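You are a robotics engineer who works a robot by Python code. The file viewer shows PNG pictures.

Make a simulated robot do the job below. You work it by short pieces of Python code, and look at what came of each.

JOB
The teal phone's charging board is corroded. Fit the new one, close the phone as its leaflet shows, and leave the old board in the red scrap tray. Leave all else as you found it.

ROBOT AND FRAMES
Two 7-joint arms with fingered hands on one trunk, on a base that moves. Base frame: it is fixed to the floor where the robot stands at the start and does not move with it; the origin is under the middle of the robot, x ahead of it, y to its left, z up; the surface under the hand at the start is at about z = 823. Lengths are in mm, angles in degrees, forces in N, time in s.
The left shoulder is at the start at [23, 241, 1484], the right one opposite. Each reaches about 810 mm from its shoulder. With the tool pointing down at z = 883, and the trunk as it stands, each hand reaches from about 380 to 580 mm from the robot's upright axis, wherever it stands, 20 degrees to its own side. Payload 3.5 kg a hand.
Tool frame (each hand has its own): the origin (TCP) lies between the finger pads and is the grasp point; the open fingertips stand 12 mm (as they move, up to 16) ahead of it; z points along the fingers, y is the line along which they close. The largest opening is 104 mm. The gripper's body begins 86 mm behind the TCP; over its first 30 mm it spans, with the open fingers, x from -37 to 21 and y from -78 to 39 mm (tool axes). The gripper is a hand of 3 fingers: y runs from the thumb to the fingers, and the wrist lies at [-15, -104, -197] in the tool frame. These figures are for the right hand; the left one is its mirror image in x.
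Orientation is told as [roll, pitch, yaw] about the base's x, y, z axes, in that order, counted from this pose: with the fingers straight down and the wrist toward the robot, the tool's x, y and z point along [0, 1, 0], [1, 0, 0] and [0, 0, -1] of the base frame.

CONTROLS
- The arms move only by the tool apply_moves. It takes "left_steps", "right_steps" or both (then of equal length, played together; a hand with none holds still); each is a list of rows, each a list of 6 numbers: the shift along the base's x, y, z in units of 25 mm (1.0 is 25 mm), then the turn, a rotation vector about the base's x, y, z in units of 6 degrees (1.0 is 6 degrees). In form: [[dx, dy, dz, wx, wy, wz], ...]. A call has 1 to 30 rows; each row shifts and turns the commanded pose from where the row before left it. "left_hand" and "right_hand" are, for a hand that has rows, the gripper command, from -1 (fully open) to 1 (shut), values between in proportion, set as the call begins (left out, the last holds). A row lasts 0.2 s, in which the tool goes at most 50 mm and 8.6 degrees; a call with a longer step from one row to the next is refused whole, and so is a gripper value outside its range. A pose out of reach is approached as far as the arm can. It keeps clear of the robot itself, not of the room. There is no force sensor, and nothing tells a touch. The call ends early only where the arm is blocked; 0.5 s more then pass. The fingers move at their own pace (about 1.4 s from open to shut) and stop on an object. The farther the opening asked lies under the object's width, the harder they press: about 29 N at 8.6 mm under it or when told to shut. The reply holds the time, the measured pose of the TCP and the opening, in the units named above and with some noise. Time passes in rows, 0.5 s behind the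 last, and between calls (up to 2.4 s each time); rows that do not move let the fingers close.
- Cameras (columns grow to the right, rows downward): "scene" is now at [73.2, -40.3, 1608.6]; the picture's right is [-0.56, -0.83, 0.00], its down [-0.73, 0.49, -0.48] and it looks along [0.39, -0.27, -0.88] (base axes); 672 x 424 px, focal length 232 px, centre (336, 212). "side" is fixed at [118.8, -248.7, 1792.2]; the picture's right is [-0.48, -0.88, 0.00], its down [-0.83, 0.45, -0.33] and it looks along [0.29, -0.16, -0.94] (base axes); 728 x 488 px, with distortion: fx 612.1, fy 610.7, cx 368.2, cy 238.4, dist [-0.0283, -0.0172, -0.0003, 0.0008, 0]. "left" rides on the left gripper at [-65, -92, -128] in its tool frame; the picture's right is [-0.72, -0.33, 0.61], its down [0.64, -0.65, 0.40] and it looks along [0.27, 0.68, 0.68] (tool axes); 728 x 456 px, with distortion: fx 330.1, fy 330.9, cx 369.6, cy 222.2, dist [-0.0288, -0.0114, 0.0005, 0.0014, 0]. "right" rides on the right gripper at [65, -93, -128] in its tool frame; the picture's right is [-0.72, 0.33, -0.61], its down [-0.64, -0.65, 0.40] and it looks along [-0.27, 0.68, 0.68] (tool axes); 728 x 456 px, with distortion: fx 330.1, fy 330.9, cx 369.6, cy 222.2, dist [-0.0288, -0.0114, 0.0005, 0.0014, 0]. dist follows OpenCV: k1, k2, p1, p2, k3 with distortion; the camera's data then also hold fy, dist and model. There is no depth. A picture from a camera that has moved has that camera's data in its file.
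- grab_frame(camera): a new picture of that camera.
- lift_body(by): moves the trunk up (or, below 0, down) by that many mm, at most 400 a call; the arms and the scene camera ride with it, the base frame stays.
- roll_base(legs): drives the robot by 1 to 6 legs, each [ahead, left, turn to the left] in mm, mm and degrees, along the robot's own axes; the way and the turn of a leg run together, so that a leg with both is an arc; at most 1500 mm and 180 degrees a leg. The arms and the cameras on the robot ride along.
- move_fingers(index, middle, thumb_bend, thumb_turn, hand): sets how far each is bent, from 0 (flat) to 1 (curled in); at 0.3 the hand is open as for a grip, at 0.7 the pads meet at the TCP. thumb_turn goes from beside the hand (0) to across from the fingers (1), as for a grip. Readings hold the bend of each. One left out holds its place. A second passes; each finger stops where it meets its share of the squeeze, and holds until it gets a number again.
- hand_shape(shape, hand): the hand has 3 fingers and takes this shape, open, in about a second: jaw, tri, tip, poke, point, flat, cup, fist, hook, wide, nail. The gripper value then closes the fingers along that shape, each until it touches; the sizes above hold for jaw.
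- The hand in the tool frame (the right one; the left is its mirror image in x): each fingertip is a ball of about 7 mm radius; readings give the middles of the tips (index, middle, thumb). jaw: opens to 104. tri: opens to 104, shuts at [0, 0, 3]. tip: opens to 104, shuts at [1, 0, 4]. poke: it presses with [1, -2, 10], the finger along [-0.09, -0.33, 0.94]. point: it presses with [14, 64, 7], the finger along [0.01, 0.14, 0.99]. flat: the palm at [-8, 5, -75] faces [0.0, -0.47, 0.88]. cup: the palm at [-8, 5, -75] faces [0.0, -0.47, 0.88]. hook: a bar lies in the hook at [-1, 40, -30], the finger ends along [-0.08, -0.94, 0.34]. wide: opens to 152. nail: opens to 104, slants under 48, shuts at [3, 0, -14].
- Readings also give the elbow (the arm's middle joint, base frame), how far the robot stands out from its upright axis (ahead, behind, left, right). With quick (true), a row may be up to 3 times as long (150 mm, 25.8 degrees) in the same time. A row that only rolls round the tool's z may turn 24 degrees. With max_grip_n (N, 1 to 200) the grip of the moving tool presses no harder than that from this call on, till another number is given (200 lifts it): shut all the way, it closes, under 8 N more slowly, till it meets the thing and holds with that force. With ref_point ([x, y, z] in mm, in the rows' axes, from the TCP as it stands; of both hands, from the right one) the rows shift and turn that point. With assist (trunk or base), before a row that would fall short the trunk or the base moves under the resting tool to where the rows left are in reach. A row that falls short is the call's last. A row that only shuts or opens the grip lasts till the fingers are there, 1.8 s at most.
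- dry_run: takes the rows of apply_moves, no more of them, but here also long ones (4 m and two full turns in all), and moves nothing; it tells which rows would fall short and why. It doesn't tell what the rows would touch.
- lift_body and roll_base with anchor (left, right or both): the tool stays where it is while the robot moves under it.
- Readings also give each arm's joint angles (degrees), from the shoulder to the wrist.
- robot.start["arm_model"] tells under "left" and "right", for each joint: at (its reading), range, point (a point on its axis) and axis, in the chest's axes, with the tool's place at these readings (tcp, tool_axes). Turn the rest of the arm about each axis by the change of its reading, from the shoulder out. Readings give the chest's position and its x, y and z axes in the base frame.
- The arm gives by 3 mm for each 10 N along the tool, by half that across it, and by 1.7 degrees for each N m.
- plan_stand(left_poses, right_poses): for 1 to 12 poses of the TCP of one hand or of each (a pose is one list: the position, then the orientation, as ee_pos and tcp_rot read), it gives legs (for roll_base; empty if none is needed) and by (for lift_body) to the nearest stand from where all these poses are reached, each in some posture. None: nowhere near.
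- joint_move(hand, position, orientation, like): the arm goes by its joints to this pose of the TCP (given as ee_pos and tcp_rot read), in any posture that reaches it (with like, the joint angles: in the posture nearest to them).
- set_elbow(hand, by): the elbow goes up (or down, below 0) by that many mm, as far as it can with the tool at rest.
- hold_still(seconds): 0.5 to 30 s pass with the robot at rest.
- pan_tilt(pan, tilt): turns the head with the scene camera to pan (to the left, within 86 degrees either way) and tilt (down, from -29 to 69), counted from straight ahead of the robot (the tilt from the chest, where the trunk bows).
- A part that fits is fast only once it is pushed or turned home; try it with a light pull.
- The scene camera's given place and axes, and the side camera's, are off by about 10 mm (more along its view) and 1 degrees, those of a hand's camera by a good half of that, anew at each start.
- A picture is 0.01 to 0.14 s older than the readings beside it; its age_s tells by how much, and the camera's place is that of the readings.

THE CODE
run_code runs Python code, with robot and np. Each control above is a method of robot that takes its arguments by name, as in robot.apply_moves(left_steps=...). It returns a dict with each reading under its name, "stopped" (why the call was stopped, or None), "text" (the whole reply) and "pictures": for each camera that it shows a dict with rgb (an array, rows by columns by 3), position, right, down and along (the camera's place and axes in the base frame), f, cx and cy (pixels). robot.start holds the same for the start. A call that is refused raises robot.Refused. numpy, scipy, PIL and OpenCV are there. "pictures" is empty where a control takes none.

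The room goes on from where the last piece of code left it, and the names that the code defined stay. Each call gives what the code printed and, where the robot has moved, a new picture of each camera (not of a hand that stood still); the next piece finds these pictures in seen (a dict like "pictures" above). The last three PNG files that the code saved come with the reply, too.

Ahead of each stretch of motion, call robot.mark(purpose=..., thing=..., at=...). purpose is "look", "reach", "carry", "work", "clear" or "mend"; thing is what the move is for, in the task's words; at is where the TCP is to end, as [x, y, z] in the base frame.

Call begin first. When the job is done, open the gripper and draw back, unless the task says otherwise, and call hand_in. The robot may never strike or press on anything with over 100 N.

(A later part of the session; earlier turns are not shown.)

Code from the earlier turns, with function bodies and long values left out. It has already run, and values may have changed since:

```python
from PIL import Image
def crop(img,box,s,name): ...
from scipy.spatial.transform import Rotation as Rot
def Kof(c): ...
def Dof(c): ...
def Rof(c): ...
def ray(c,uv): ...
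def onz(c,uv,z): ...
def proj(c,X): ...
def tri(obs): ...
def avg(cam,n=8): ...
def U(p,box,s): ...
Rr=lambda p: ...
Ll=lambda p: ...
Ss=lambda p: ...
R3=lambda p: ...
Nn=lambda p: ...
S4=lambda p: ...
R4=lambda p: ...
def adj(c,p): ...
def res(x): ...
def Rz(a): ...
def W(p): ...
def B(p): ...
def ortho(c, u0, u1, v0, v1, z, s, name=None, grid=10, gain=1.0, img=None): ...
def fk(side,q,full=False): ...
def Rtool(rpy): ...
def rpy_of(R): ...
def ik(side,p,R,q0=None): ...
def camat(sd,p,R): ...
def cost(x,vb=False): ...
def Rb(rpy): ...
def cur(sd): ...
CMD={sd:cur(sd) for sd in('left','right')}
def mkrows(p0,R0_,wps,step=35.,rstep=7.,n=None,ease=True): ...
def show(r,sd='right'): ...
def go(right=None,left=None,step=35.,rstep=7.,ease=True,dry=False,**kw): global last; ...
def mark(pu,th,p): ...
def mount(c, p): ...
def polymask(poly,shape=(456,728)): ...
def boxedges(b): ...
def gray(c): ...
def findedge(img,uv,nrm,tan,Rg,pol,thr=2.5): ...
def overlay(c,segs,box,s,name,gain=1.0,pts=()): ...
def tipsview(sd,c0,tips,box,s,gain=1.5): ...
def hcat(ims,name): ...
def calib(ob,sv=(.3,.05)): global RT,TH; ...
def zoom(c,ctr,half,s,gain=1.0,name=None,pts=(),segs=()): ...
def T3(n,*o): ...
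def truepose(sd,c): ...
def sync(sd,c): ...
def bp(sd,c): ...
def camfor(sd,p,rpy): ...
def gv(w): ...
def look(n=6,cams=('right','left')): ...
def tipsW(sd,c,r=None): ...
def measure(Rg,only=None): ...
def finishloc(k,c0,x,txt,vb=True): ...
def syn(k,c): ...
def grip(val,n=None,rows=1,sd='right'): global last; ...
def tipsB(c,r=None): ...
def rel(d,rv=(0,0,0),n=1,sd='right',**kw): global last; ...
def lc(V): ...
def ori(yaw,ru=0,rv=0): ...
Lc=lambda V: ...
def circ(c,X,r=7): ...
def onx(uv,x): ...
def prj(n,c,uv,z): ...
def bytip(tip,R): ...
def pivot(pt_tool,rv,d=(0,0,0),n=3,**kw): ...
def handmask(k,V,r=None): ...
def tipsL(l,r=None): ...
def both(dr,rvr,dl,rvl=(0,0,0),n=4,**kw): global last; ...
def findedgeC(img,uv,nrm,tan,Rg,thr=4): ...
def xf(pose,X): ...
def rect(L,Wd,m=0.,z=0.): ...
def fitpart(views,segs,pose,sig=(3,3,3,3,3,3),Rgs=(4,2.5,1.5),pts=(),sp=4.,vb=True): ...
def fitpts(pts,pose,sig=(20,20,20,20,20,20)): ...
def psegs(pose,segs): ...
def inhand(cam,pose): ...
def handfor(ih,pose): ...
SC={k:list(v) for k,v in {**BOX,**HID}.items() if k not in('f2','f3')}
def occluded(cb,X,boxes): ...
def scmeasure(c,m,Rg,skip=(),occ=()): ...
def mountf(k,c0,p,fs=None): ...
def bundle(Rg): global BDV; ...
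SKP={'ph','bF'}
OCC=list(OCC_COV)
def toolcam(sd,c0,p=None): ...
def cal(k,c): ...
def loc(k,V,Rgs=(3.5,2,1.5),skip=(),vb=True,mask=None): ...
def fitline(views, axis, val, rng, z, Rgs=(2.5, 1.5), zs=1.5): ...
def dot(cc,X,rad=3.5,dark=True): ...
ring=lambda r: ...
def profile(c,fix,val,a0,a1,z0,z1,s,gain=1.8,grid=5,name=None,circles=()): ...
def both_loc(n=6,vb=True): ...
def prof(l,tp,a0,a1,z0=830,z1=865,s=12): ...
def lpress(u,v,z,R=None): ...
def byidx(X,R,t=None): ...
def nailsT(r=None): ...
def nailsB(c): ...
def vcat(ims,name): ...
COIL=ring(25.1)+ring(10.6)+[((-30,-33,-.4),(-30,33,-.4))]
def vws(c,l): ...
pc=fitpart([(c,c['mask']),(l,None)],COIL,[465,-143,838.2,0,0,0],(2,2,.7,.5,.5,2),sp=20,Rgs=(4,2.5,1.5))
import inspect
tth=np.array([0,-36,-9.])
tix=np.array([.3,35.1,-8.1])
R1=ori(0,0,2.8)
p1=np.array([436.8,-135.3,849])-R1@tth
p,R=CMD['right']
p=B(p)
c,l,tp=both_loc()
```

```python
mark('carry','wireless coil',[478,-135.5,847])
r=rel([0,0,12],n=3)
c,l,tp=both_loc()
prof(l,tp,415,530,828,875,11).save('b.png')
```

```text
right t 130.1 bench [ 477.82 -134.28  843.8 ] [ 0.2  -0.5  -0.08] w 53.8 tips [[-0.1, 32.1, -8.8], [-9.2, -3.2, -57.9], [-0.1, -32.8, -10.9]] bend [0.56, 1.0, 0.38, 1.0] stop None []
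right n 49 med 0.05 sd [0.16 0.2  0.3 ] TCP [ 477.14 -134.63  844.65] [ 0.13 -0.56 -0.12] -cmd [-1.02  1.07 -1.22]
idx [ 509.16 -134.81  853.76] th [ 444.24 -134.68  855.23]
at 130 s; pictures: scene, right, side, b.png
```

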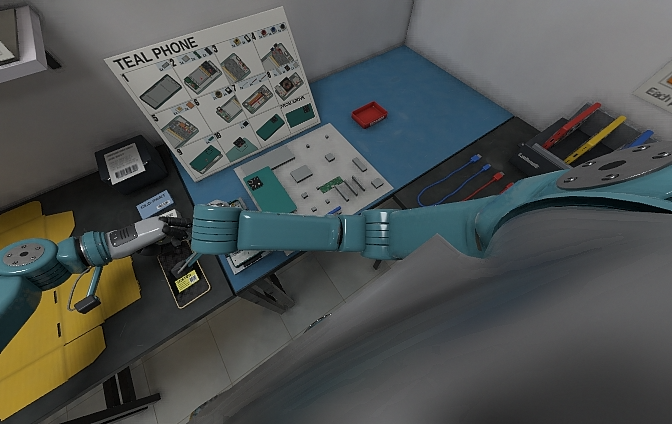

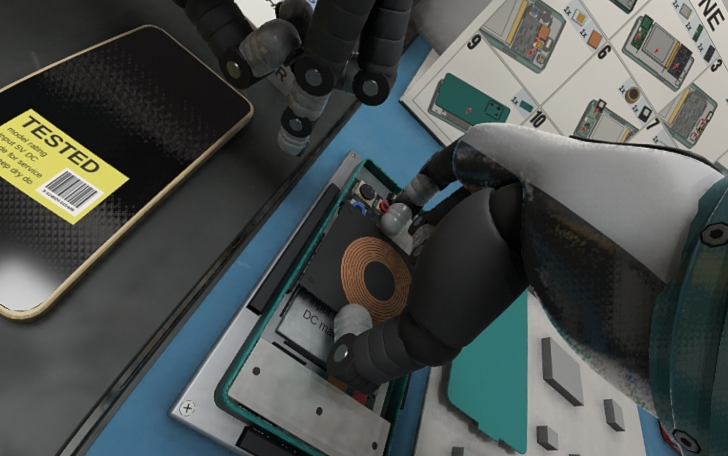

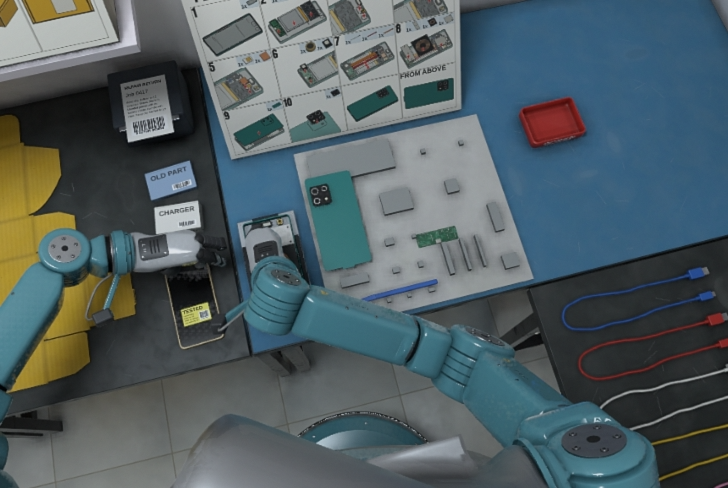

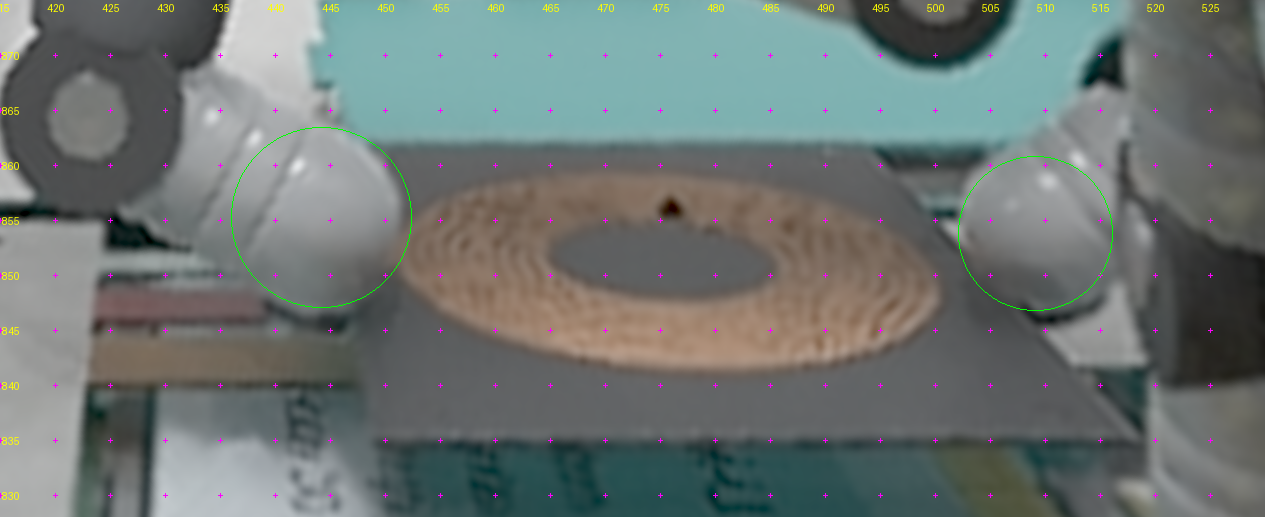

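```python
print(pc, np.array(COIL).shape, np.array(COIL)[:4])
pz=fitpart([(c,c['mask']),(l,None)],COIL,[477.3,-143.3,847.3,0,0,0],sig=(3,3,3,4,4,3),Rgs=(5,3,1.5))
zoom(c,pz[:3],(110,100),4,1.5,'a.png',segs=psegs(pz,COIL) if True else ());
IHC=inhand(c,pz); print(IHC[0])
p,R=handfor(IHC,[545,-365.5,833.0,0,0,0]); print(p,rpy_of(R))
syn('right',c)
go(right=[(c['tcp']+[0,0,22],c['Rt']),(p+[0,0,35],R),(p+[0,0,6],R)],dry=True)
print(SC.keys(),SKP,OCC)
```

```text
[ 467.1  -143.6   838.42   -0.28    0.08   -0.  ] (49, 2, 3) [[[25.1   0.    0.  ]
  [24.24  6.5   0.  ]]

 [[24.24  6.5   0.  ]
  [21.74 12.55  0.  ]]

 [[21.74 12.55  0.  ]
  [17.75 17.75  0.  ]]

 [[17.75 17.75  0.  ]
  [12.55 21.74  0.  ]]]
pose [ 476.77 -143.46  848.2     0.39   -0.11    0.07] n [34, 104] med 0.12 sd [0.05 0.07 0.04 0.12 0.15 0.18]
origin (270, 180) s 4; [-8.82 -0.32 -3.57]
[ 545.38 -356.7   829.39] [-0.27 -0.45 -0.18]
10 every row is in reach
right fingertips at the last pose, as now bent (base frame): [[469.0, -493.0, 844.0], [432.0, -492.0, 893.0], [405.0, -476.0, 846.0]]
dict_keys(['cov', 'Bq', 'C', 'E', 's1', 's3', 's4', 'f1', 'G', 'H', 'mat', 'A', 'D', 'ph', 'plate', 'bL', 'bR', 'bN', 'bF', 'n1', 'n2']) {'ph', 'bF'} [([449, 622, -304, -219, 838], 830)]
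at 130 s; pictures: scene, side, a.png
```

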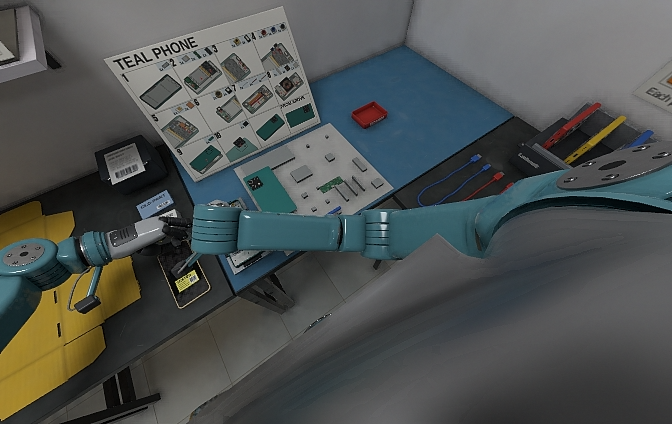

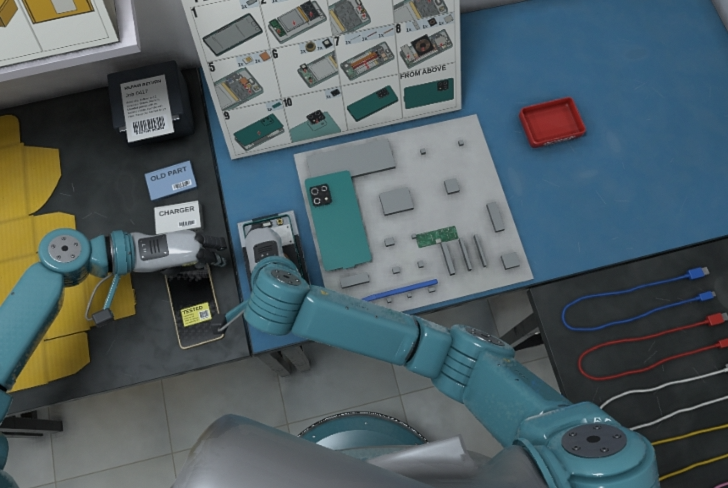

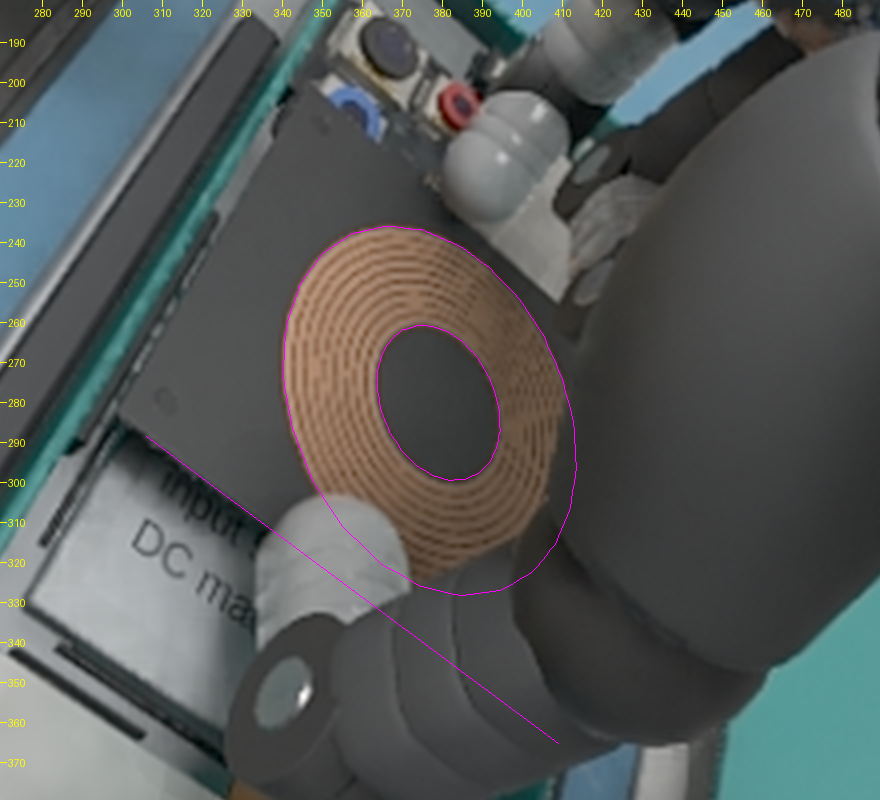

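```python
p,R=handfor(IHC,[545,-365.5,833.5,0,0,0])
mark('carry','wireless coil',p)
r=go(right=[(c['tcp']+[4,-14,14],c['Rt']),(p+[-4,16,22],R),(p+[0,0,4.5],R)],step=28)
V={'right':avg('right',6)}
OCC.append(([512,578,-405,-326,840],830))
c=loc('right',V)
pz=fitpart([(c,c['mask'])],COIL,np.r_[c['tcp']+c['Rt']@IHC[0],0,0,0],sig=(1,1,.7,1,1,1))
Image.fromarray(c['rgb']).save('a.png')
```

```text
right t 133.1 bench [ 546.39 -356.33  833.3 ] [-0.2  -0.2   0.12] w 47.3 tips [[0.6, 30.7, -14.2], [-9.0, -3.2, -46.9], [0.8, -31.2, -12.8]] bend [0.6, 0.93, 0.39, 1.0] stop None []
right n 52 med 0.16 sd [0.14 0.15 0.12] TCP [ 546.96 -356.87  834.  ] [-0.24 -0.19  0.07] -cmd [ 1.58 -0.18 -0.39]
pose [ 547.11 -366.17  837.86    0.14   -0.04    0.01] n [7] med 0.04 sd [0.51 0.3  0.6  0.94 0.69 0.77]
at 133 s; pictures: scene, right, side, a.png
```

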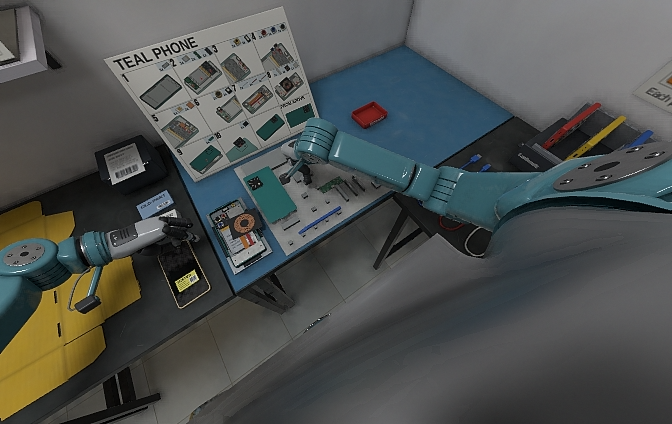

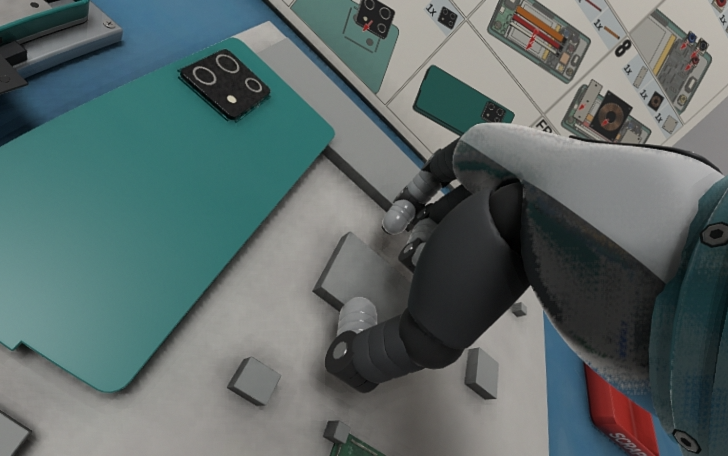

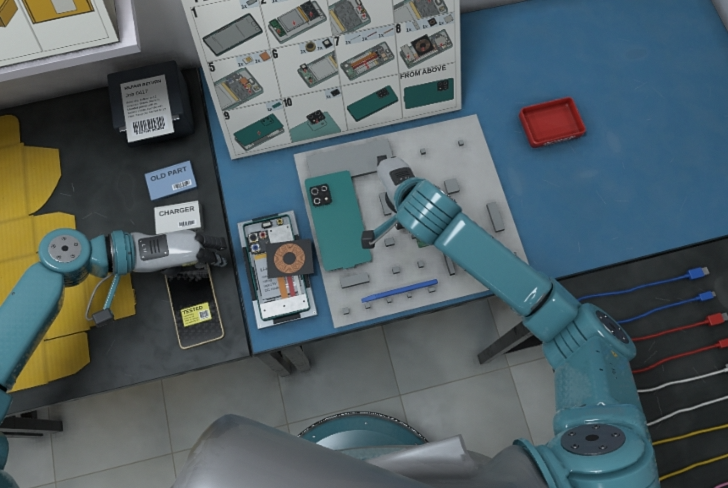

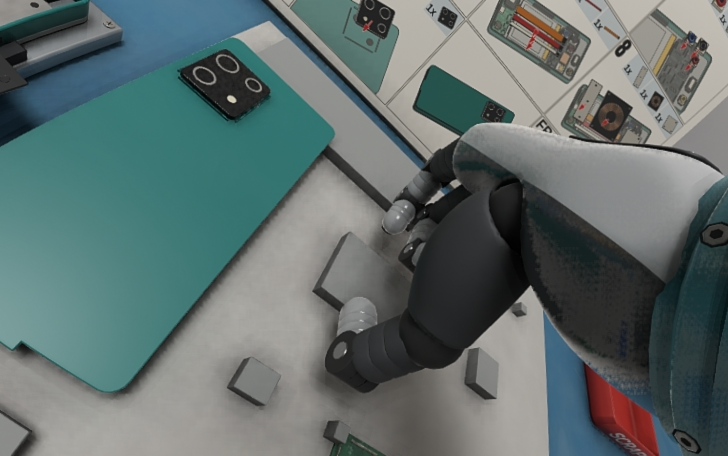

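```python
OCC.pop()
V={k:avg(k,8) for k in('right','left','side')}
c=loc('right',V); l=loc('left',V)
Image.fromarray(l['rgb']).save('a.png')
ortho(l,385,570,-240,-90,838,5,'b.png',gain=1.4);
zoom(V['side'],(280,265),(50,65),8,1.3,'c.png');
```

```text
right n 58 med 0.16 sd [0.13 0.14 0.12] TCP [ 546.96 -356.86  834.  ] [-0.24 -0.18  0.07] -cmd [ 1.58 -0.16 -0.39]
left n 106 med 0.11 sd [0.3  0.14 0.39] TCP [500.36 -61.19 864.8 ] [ -0.08 -29.89 -89.83] -cmd [ 0.36  0.81 -3.2 ]
origin (230, 200) s 8;
at 133 s; pictures: a.png, b.png, c.png
```

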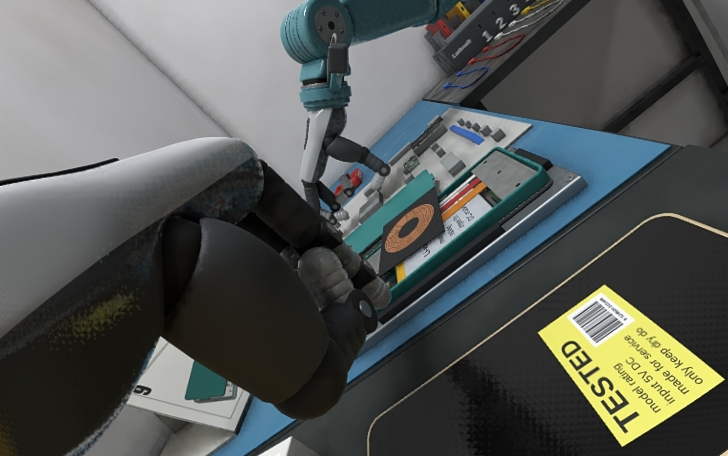

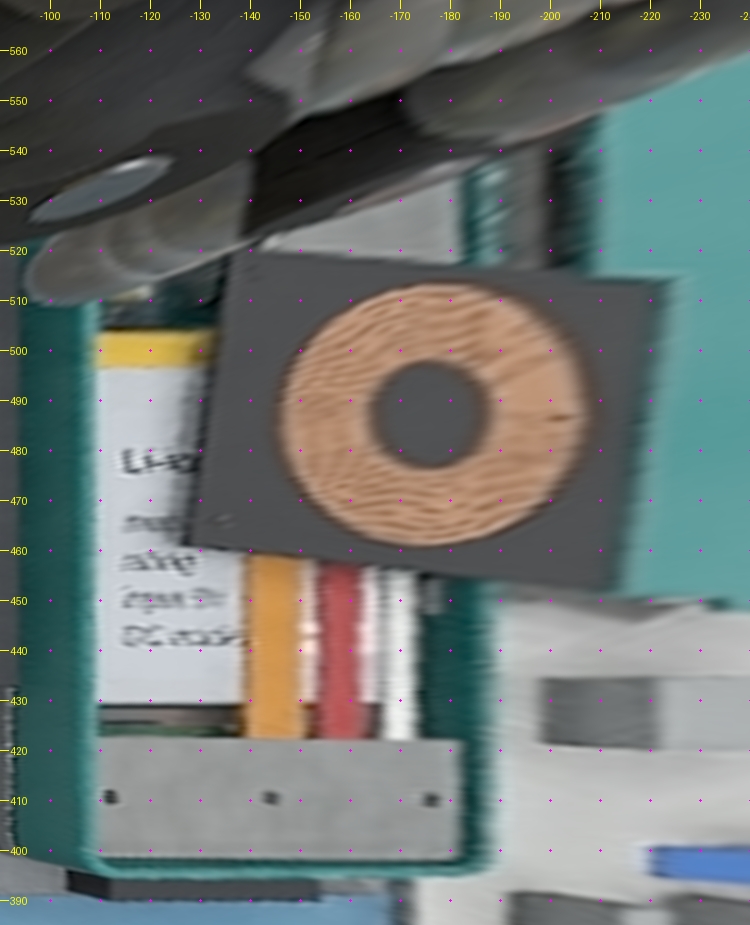

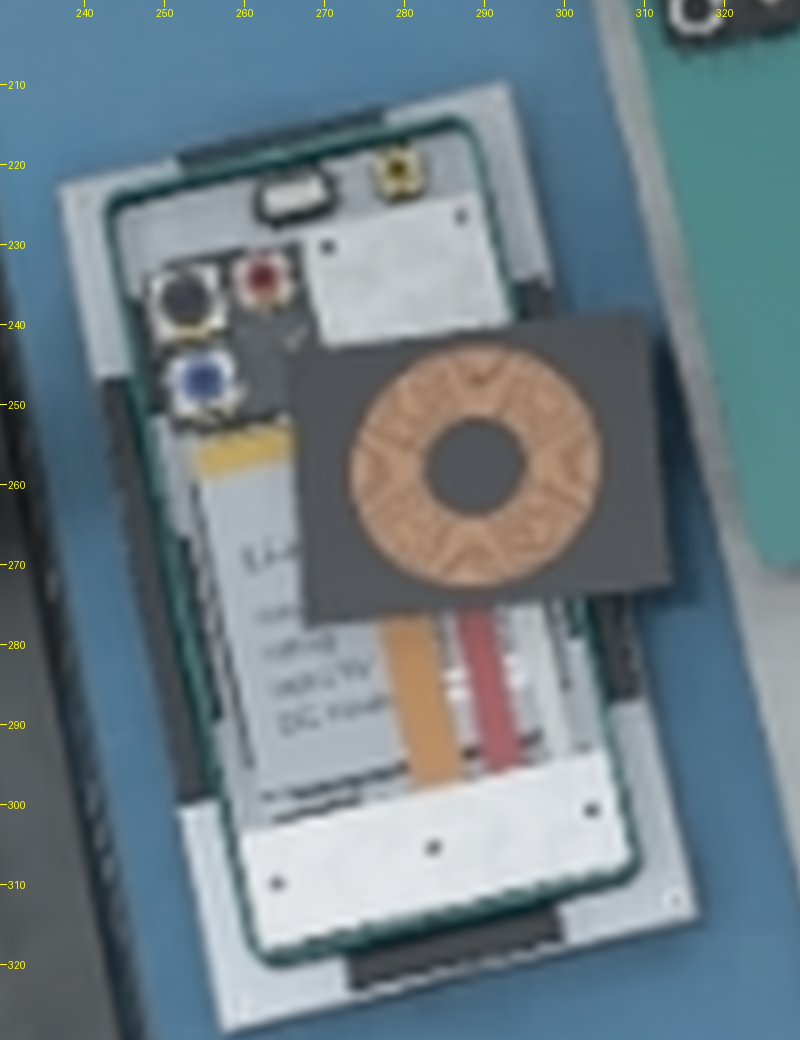

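```python
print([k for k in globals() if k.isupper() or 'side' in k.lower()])
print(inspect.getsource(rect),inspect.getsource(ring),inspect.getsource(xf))
print(np.array(COIL)[-1])
COIL2=list(COIL[:-1])+[((-30.05,-37.2,-.6),(-30.05,37.2,-.6)),((30.05,-37.2,-.6),(30.05,37.2,-.6)),((-30,37.25,-.6),(30,37.25,-.6)),((-30,-37.25,-.6),(30,-37.25,-.6))]
pz=fitpart([(l,l['mask'])],COIL2,[486,-168,840.5,-5,0,-7],sig=(5,5,2,4,2,5),Rgs=(6,4,2,1.5))
zoom(l,pz[:3],(70,70),6,1.5,'a.png',segs=psegs(pz,COIL2));
zoom(c,(30,60),(50,60),6,1.5,'b.png',segs=psegs(pz,COIL2));
```

```text
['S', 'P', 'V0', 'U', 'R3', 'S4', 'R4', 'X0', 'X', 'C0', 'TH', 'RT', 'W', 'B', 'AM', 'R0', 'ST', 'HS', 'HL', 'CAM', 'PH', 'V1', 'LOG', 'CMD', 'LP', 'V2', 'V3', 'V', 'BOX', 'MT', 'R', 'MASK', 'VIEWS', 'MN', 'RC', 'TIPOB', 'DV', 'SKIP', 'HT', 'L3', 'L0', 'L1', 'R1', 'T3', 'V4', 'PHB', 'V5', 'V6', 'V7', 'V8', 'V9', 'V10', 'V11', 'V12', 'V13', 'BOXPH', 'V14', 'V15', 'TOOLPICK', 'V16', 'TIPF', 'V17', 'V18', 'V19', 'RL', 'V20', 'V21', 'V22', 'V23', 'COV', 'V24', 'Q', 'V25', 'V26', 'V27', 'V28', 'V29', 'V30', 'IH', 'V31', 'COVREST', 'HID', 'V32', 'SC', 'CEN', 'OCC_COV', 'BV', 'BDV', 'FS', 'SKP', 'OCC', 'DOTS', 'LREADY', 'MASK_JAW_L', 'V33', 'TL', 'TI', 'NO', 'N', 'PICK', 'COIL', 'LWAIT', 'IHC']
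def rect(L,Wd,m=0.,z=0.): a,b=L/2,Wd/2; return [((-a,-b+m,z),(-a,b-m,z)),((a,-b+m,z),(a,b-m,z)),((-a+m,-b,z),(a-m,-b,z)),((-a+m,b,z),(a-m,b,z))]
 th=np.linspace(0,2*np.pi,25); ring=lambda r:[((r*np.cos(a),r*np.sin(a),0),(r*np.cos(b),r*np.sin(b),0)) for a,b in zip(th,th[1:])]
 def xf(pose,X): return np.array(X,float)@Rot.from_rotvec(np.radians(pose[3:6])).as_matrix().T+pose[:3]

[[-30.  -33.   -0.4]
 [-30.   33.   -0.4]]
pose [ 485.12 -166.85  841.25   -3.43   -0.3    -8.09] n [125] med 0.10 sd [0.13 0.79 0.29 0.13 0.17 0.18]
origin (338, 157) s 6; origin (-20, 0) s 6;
at 133 s; pictures: a.png, b.png
```

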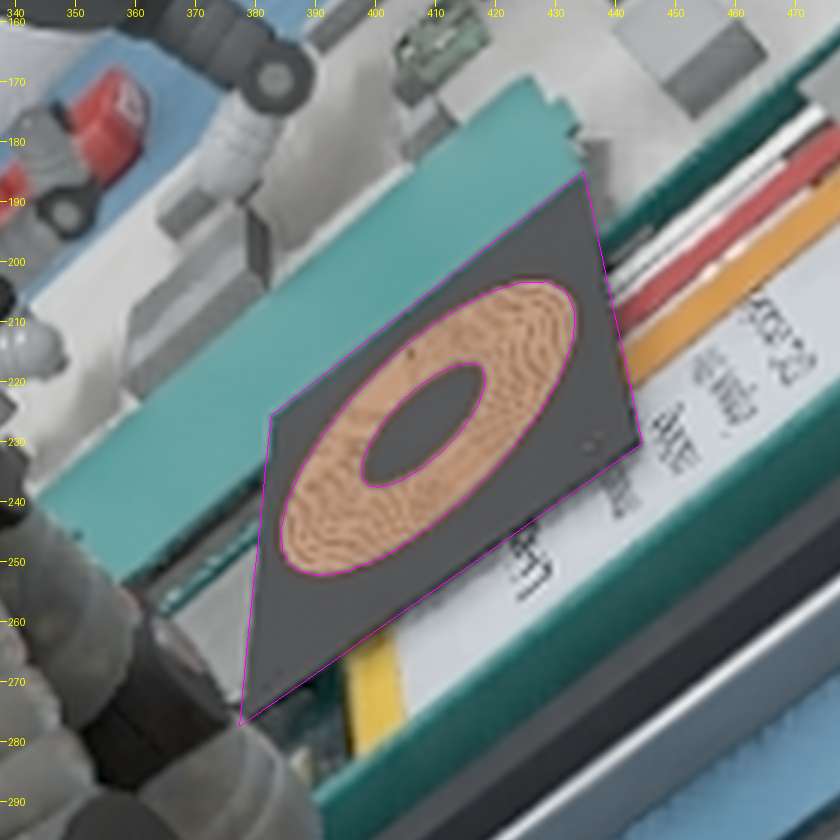

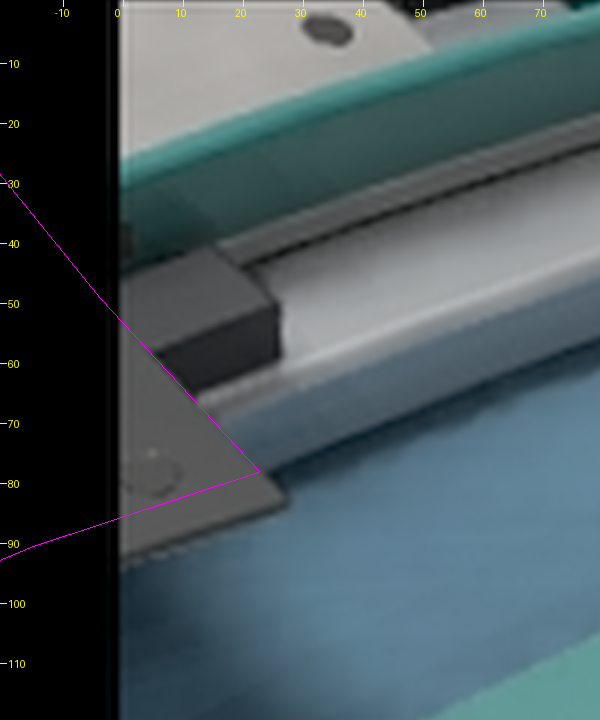

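```python
pz=fitpart([(l,l['mask'])],COIL2,pz,sig=(5,5,2,4,2,5),Rgs=(2,1.5),pts=[(c,[[30.05,-37.25,-.6]],np.array([[27.7,82.3]]))])
print(xf(pz,[[30,-37.25,-.6],[-30,-37.25,-.6],[30,37.25,-.6],[-30,37.25,-.6]]))
for y in(-8,-20,-24,-26): print(y,xf(pz,[[-30,y,-.6],[30,y,-.6]]))
```

```text
pose [ 485.39 -168.57  840.62   -3.61   -0.41   -8.11] n [125] med 0.11 sd [0.05 0.14 0.06 0.1  0.16 0.15]
[[ 509.83 -209.63  842.69]
 [ 450.43 -201.19  842.  ]
 [ 520.35 -136.02  838.05]
 [ 460.95 -127.58  837.35]]
-8 [[ 454.56 -172.29  840.17]
 [ 513.96 -180.73  840.87]]
-20 [[ 452.87 -184.14  840.92]
 [ 512.27 -192.59  841.62]]
-24 [[ 452.3  -188.1   841.17]
 [ 511.7  -196.54  841.87]]
-26 [[ 452.02 -190.07  841.29]
 [ 511.42 -198.52  841.99]]
at 133 s; pictures: none, as the robot has not moved
```

```python
syn('right',c)
R=Rot.from_euler('z',-8.1,degrees=True).as_matrix()@ori(0,0,-1.9)
mid=xf(pz,[[0,-1,0]])[0]; tth=np.array([0,-36.5,-9.]); tix=np.array([0,35.1,-7.5])
p=np.array([mid[0],mid[1],851.8])-R@((tth+tix)/2); print(p,p+R@tth,p+R@tix)
mark('mend','wireless coil',p)
r=go(right=[(c['tcp']+[-4,12,22],c['Rt']),(p+[3,-14,16],R),(p,R)],right_hand=gv(57),max_grip_n=5,step=32)
c,l,tp=both_loc()
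pz=fitpart([(c,c['mask']),(l,l['mask'])],COIL2,pz,sig=(2,2,1,2,2,2),Rgs=(2.5,1.5))
Rp=Rot.from_rotvec(np.radians(pz[3:])).as_matrix(); print((tp[[0,2]]-pz[:3])@Rp)
prof(l,tp,425,545,828,875,10).save('b.png')
```

```text
[ 486.21 -169.69  843.58] [ 449.8  -164.51  851.36] [ 520.7  -174.6   852.24]
right t 135.7 bench [ 484.62 -170.54  843.4 ] [ 0.1  -2.   -8.08] w 56.9 tips [[0.1, 35.3, -6.8], [-9.0, -3.2, -46.9], [-0.1, -36.2, -8.2]] bend [0.53, 0.93, 0.38, 1.0] stop None []
right n 43 med 0.08 sd [0.16 0.22 0.29] TCP [ 484.98 -170.86  845.12] [ 0.04 -2.01 -8.09] -cmd [-1.24 -1.16  1.54]
idx [ 519.68 -175.69  853.15] th [ 448.86 -165.83  852.04]
pose [ 485.24 -167.86  840.87   -3.49   -0.38   -7.85] n [100, 107] med 0.16 sd [0.05 0.04 0.04 0.1  0.1  0.11]
[[ 35.32  -3.78  11.7 ]
 [-36.2   -3.63  11.37]]
at 136 s; pictures: scene, right, side, b.png
```

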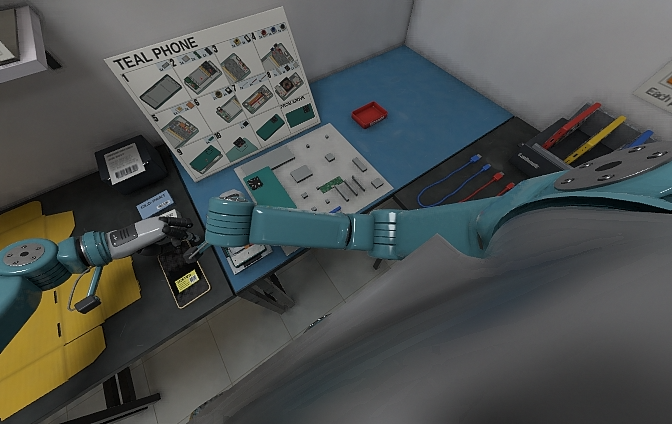

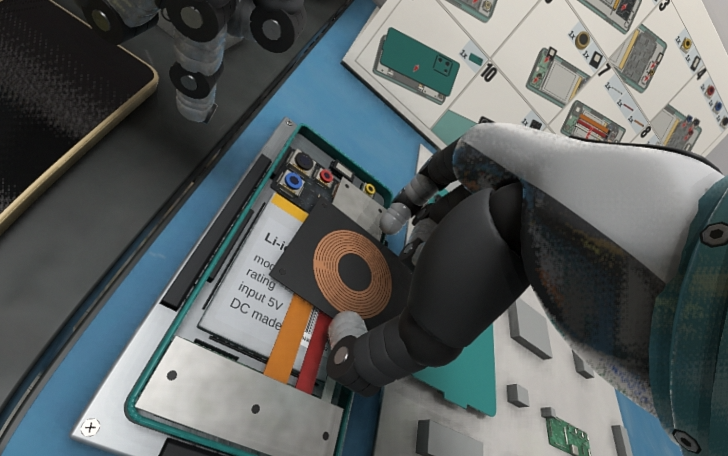

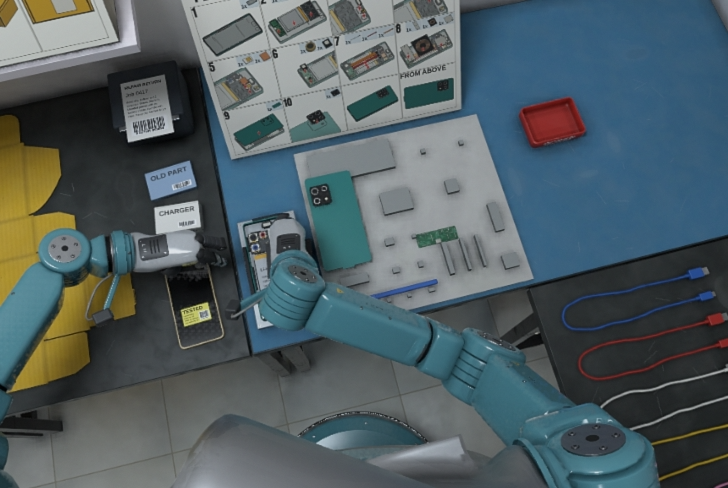

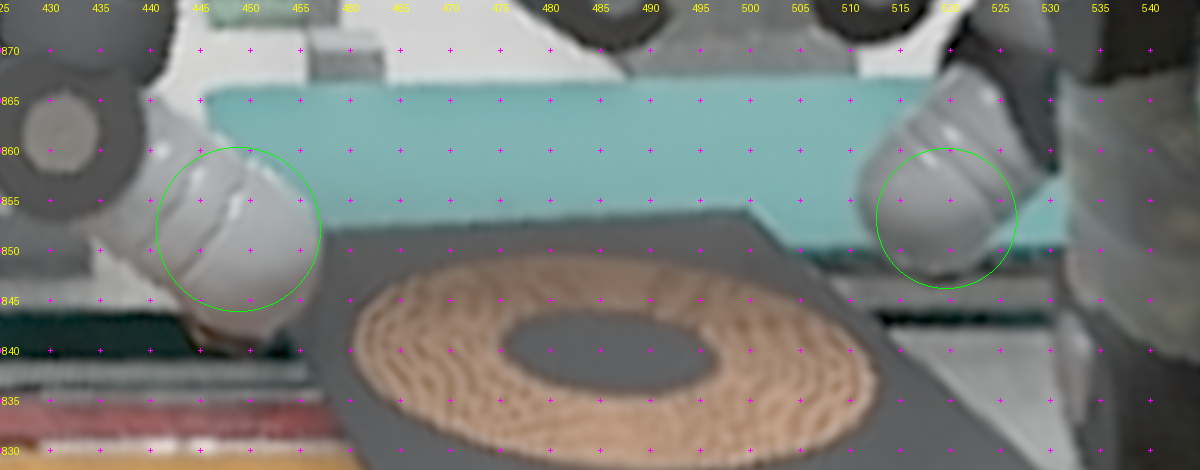

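```python
d=Rp@np.array([.45,2.4,0]); d[2]=0
r=rel(d+[0,0,-3.5],n=1); r=rel([0,0,-4.7],n=1)
r=grip(gv(48.5),5)
c,l,tp=both_loc()
pz=fitpart([(c,c['mask']),(l,l['mask'])],COIL2,pz,sig=(2,2,1,2,2,2),Rgs=(2.5,1.5))
Rp=Rot.from_rotvec(np.radians(pz[3:])).as_matrix(); print((tp[[0,2]]-pz[:3])@Rp)
prof(l,tp,425,545,828,875,10).save('b.png')
```

```text
right t 136.3 bench [ 485.4  -168.37  840.3 ] [ 0.1  -2.   -7.98] w 56.9 tips [[0.1, 35.3, -6.8], [-9.0, -3.2, -46.9], [-0.1, -36.2, -8.2]] bend [0.53, 0.93, 0.38, 1.0] stop None []
right t 136.8 bench [ 485.69 -167.16  837.8 ] [ 0.1  -2.2  -8.08] w 56.8 tips [[0.1, 35.3, -6.8], [-9.0, -3.2, -46.9], [-0.1, -36.2, -8.2]] bend [0.53, 0.93, 0.38, 1.0] stop None []
right t 137.7 bench [ 486.03 -166.86  837.1 ] [ 0.1  -2.   -8.08] w 54.3 tips [[0.4, 33.0, -9.0], [-9.5, -3.2, -53.0], [0.2, -34.1, -10.0]] bend [0.56, 0.97, 0.38, 1.0] stop None []
right n 40 med 0.10 sd [0.15 0.22 0.28] TCP [ 485.32 -167.9   837.63] [ 0.05 -2.11 -8.12] -cmd [-1.66 -0.52  2.25]
idx [ 517.69 -172.12  847.84] th [ 451.25 -162.84  846.37]
pose [ 484.75 -167.65  841.03   -4.2    -0.9    -8.05] n [77, 101] med 0.14 sd [0.05 0.05 0.04 0.09 0.12 0.11]
[[ 33.38  -0.27   6.11]
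 [-33.72  -0.34   6.03]]
at 138 s; pictures: scene, right, side, b.png
```

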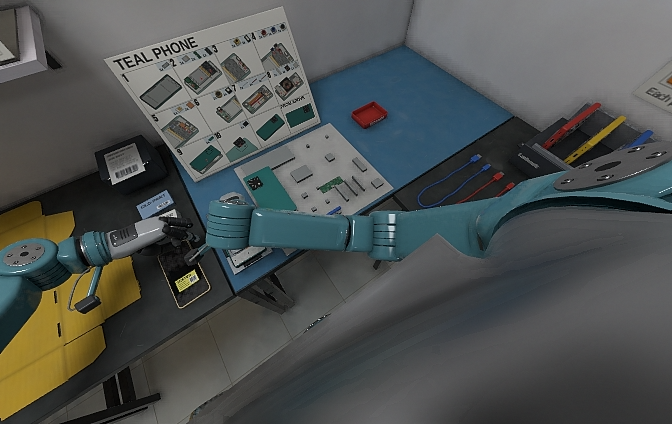

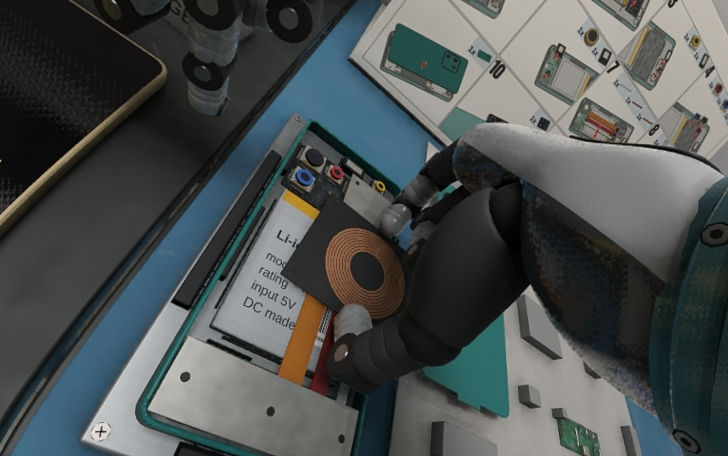

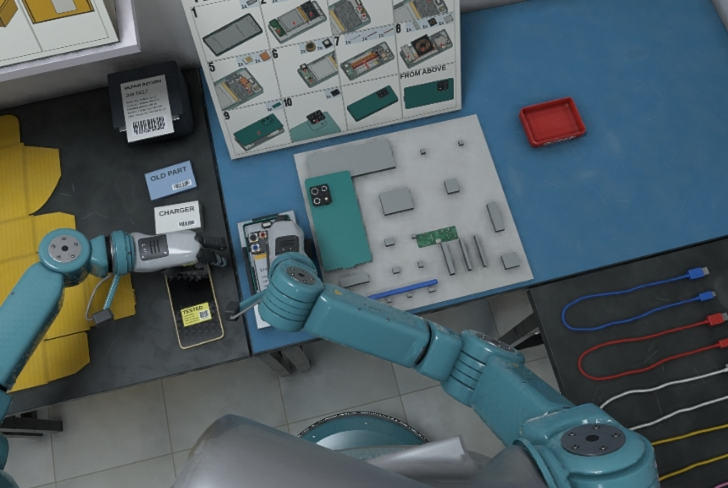

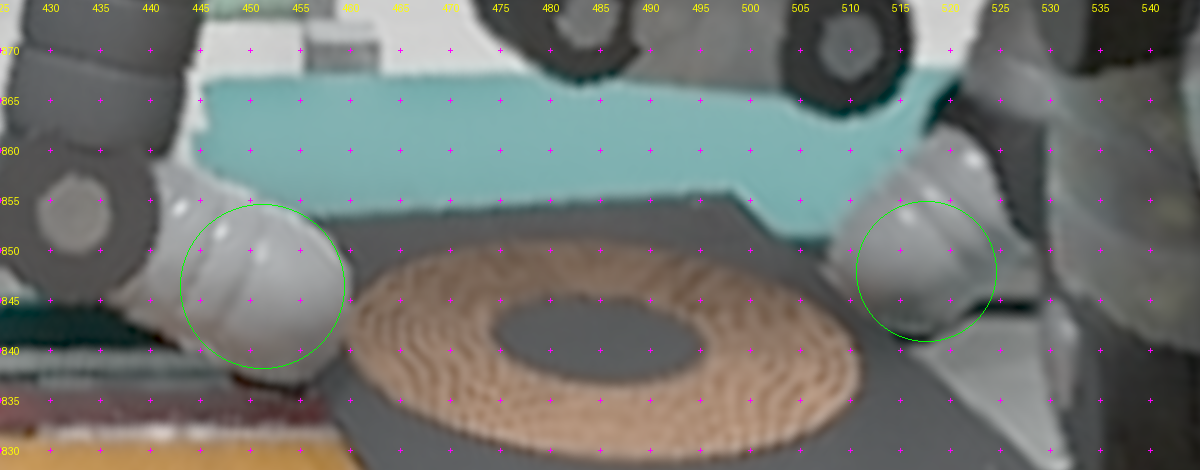

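```python
mark('carry','wireless coil',[485,-168,848])
r=rel([0,0,12],n=3)
c,l,tp=both_loc()
pz=fitpart([(c,c['mask']),(l,l['mask'])],COIL2,pz+[0,0,9,0,0,0],sig=(2,2,3,4,3,2),Rgs=(5,2.5,1.5))
Rp=Rot.from_rotvec(np.radians(pz[3:])).as_matrix(); print((tp[[0,2]]-pz[:3])@Rp)
prof(l,tp,425,545,828,875,10).save('b.png')
```

```text
right t 138.7 bench [ 486.38 -167.8   847.3 ] [ 0.1  -2.   -8.08] w 54.3 tips [[0.4, 33.0, -9.0], [-8.4, -2.8, -55.7], [0.2, -34.1, -10.0]] bend [0.56, 0.99, 0.38, 1.0] stop None []
right n 49 med 0.07 sd [0.16 0.22 0.28] TCP [ 486.02 -168.27  848.67] [ 0.06 -2.03 -8.12] -cmd [-0.97 -0.89  1.29]
idx [ 518.4  -172.5   858.83] th [ 451.96 -163.21  857.45]
pose [ 485.49 -168.12  851.76   -2.99   -0.98   -8.27] n [76, 85] med 0.15 sd [0.05 0.05 0.04 0.09 0.12 0.11]
[[ 33.34   0.06   6.4 ]
 [-33.76  -0.28   6.39]]
at 139 s; pictures: scene, right, side, b.png
```

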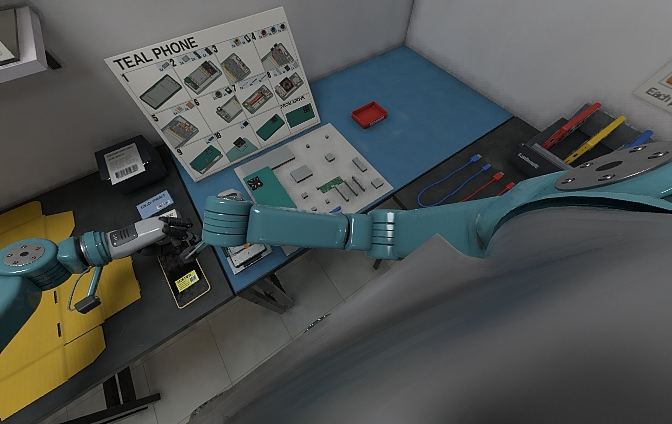

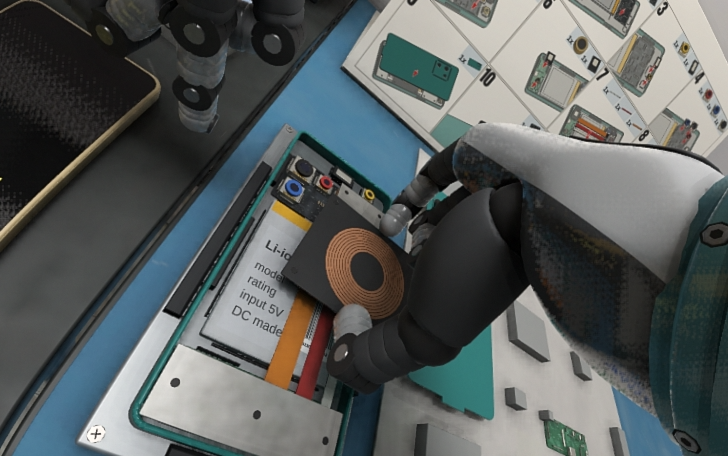

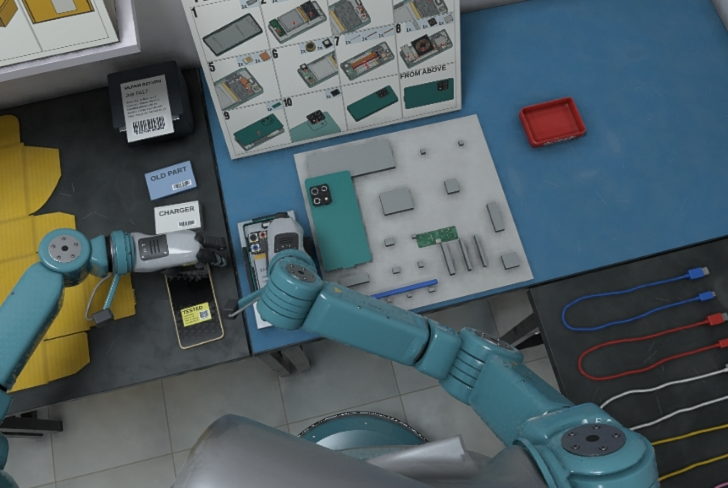

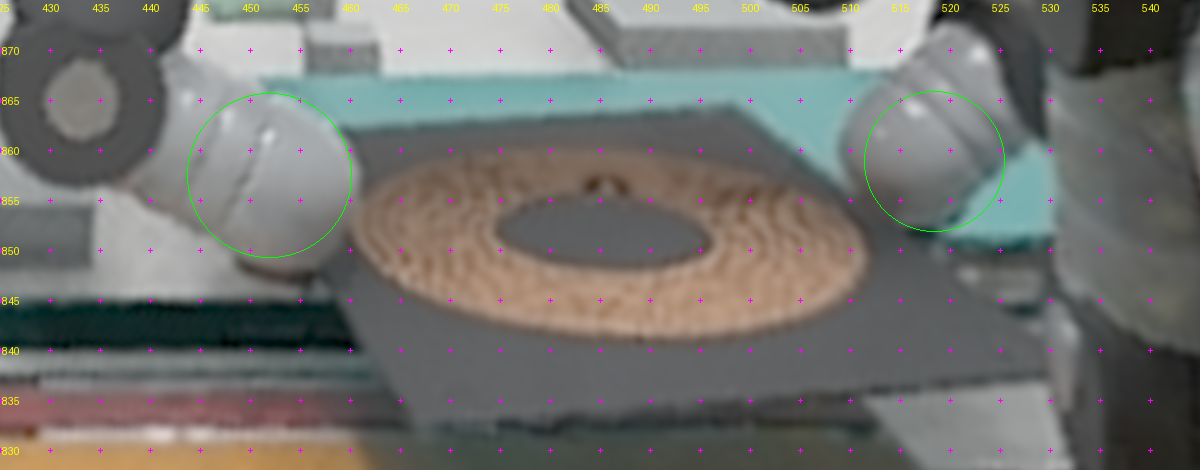

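```python
IHC=inhand(c,pz); syn('right',c)
p,R=handfor(IHC,[545,-365.5,833.5,0,0,-4]); print(p,rpy_of(R))
mark('carry','wireless coil',p)
r=go(right=[(p+[-6,20,13],R),(p+[0,0,4.5],R)],step=22)
V={'right':avg('right',6)}
OCC.append(([512,578,-405,-326,840],830))
c=loc('right',V)
Rc=c['Rt']@IHC[1]
pz=fitpart([(c,c['mask'])],COIL2,np.r_[c['tcp']+c['Rt']@IHC[0],np.degrees(Rot.from_matrix(Rc).as_rotvec())],sig=(1,1,.7,2,1,1))
```

```text
[ 545.48 -365.45  830.4 ] [ 2.97 -0.85 -3.92]
right t 141.3 bench [ 544.02 -364.19  833.1 ] [ 2.9  -0.9  -4.18] w 54.3 tips [[0.3, 31.4, -8.8], [-8.4, -2.8, -55.7], [0.2, -34.1, -10.0]] bend [0.56, 0.99, 0.38, 1.0] stop None []
right n 48 med 0.16 sd [0.16 0.16 0.12] TCP [ 545.04 -365.13  834.51] [ 2.78 -0.81 -4.23] -cmd [-0.44  0.32 -0.39]
pose [ 544.34 -365.08  837.88    1.59   -0.04   -4.19] n [76] med 0.14 sd [0.25 0.1  0.29 0.29 0.2  0.12]
at 141 s; pictures: scene, right, side
```

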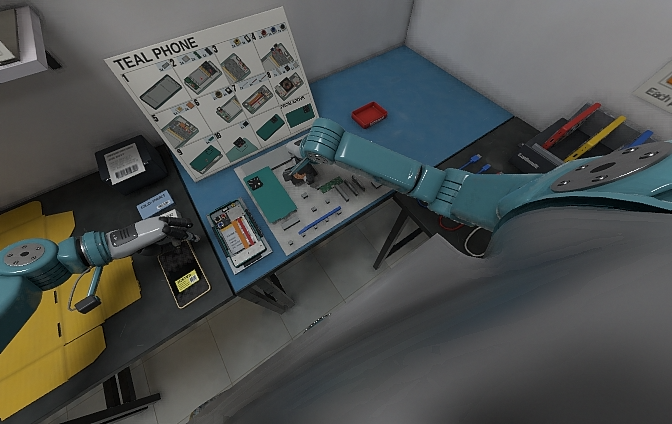

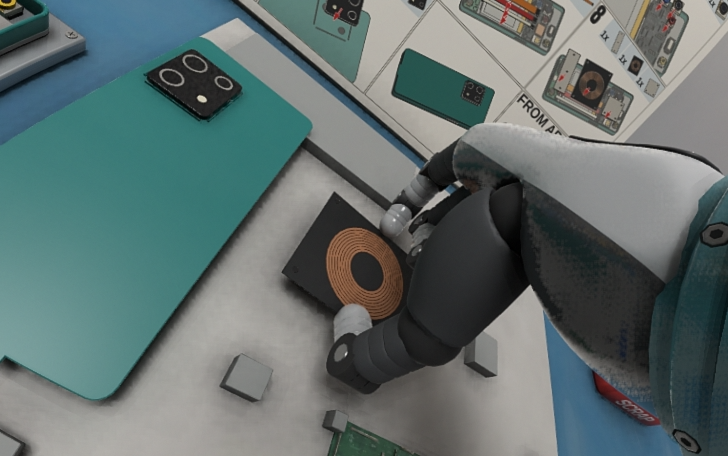

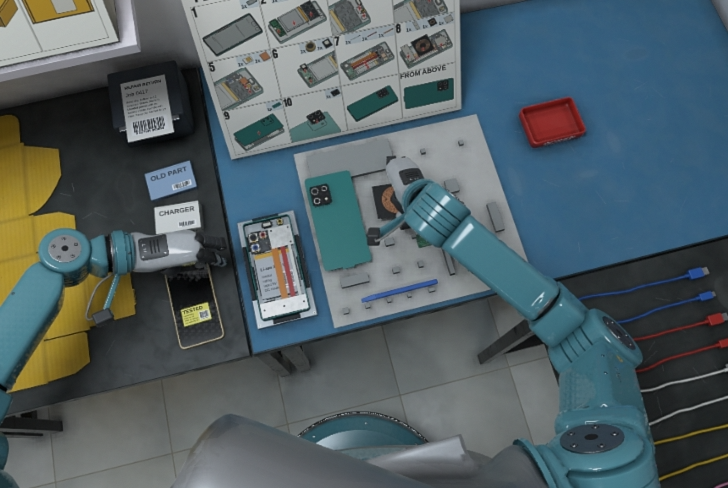

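```python
mark('carry','wireless coil',c['tcp']+[0,0,-4.3])
r=rel([0.4,-0.2,-4.3],rv=(-1.5,0,0),n=2)
V={'right':avg('right',6)}; c=loc('right',V)
pz=fitpart([(c,c['mask'])],COIL2,pz+[.4,-.2,-4.3,-1.5,0,0],sig=(1,1,.7,2,1,1))
print(c['tcp']+c['Rt']@IHC[0])
```

```text
right t 142.0 bench [ 546.69 -366.07  830.3 ] [ 1.7  -0.9  -4.18] w 54.3 tips [[0.3, 31.4, -8.8], [-8.4, -2.8, -55.7], [0.2, -34.1, -10.0]] bend [0.56, 0.99, 0.38, 1.0] stop None []
right n 49 med 0.14 sd [0.16 0.16 0.12] TCP [ 546.53 -366.31  830.68] [ 1.58 -0.81 -4.27] -cmd [ 0.64 -0.67  0.08]
pose [ 545.8  -366.16  834.14   -0.04    0.52   -4.43] n [76] med 0.12 sd [0.24 0.1  0.29 0.29 0.2  0.12]
[ 546.05 -366.29  833.78]
at 142 s; pictures: scene, right, side
```

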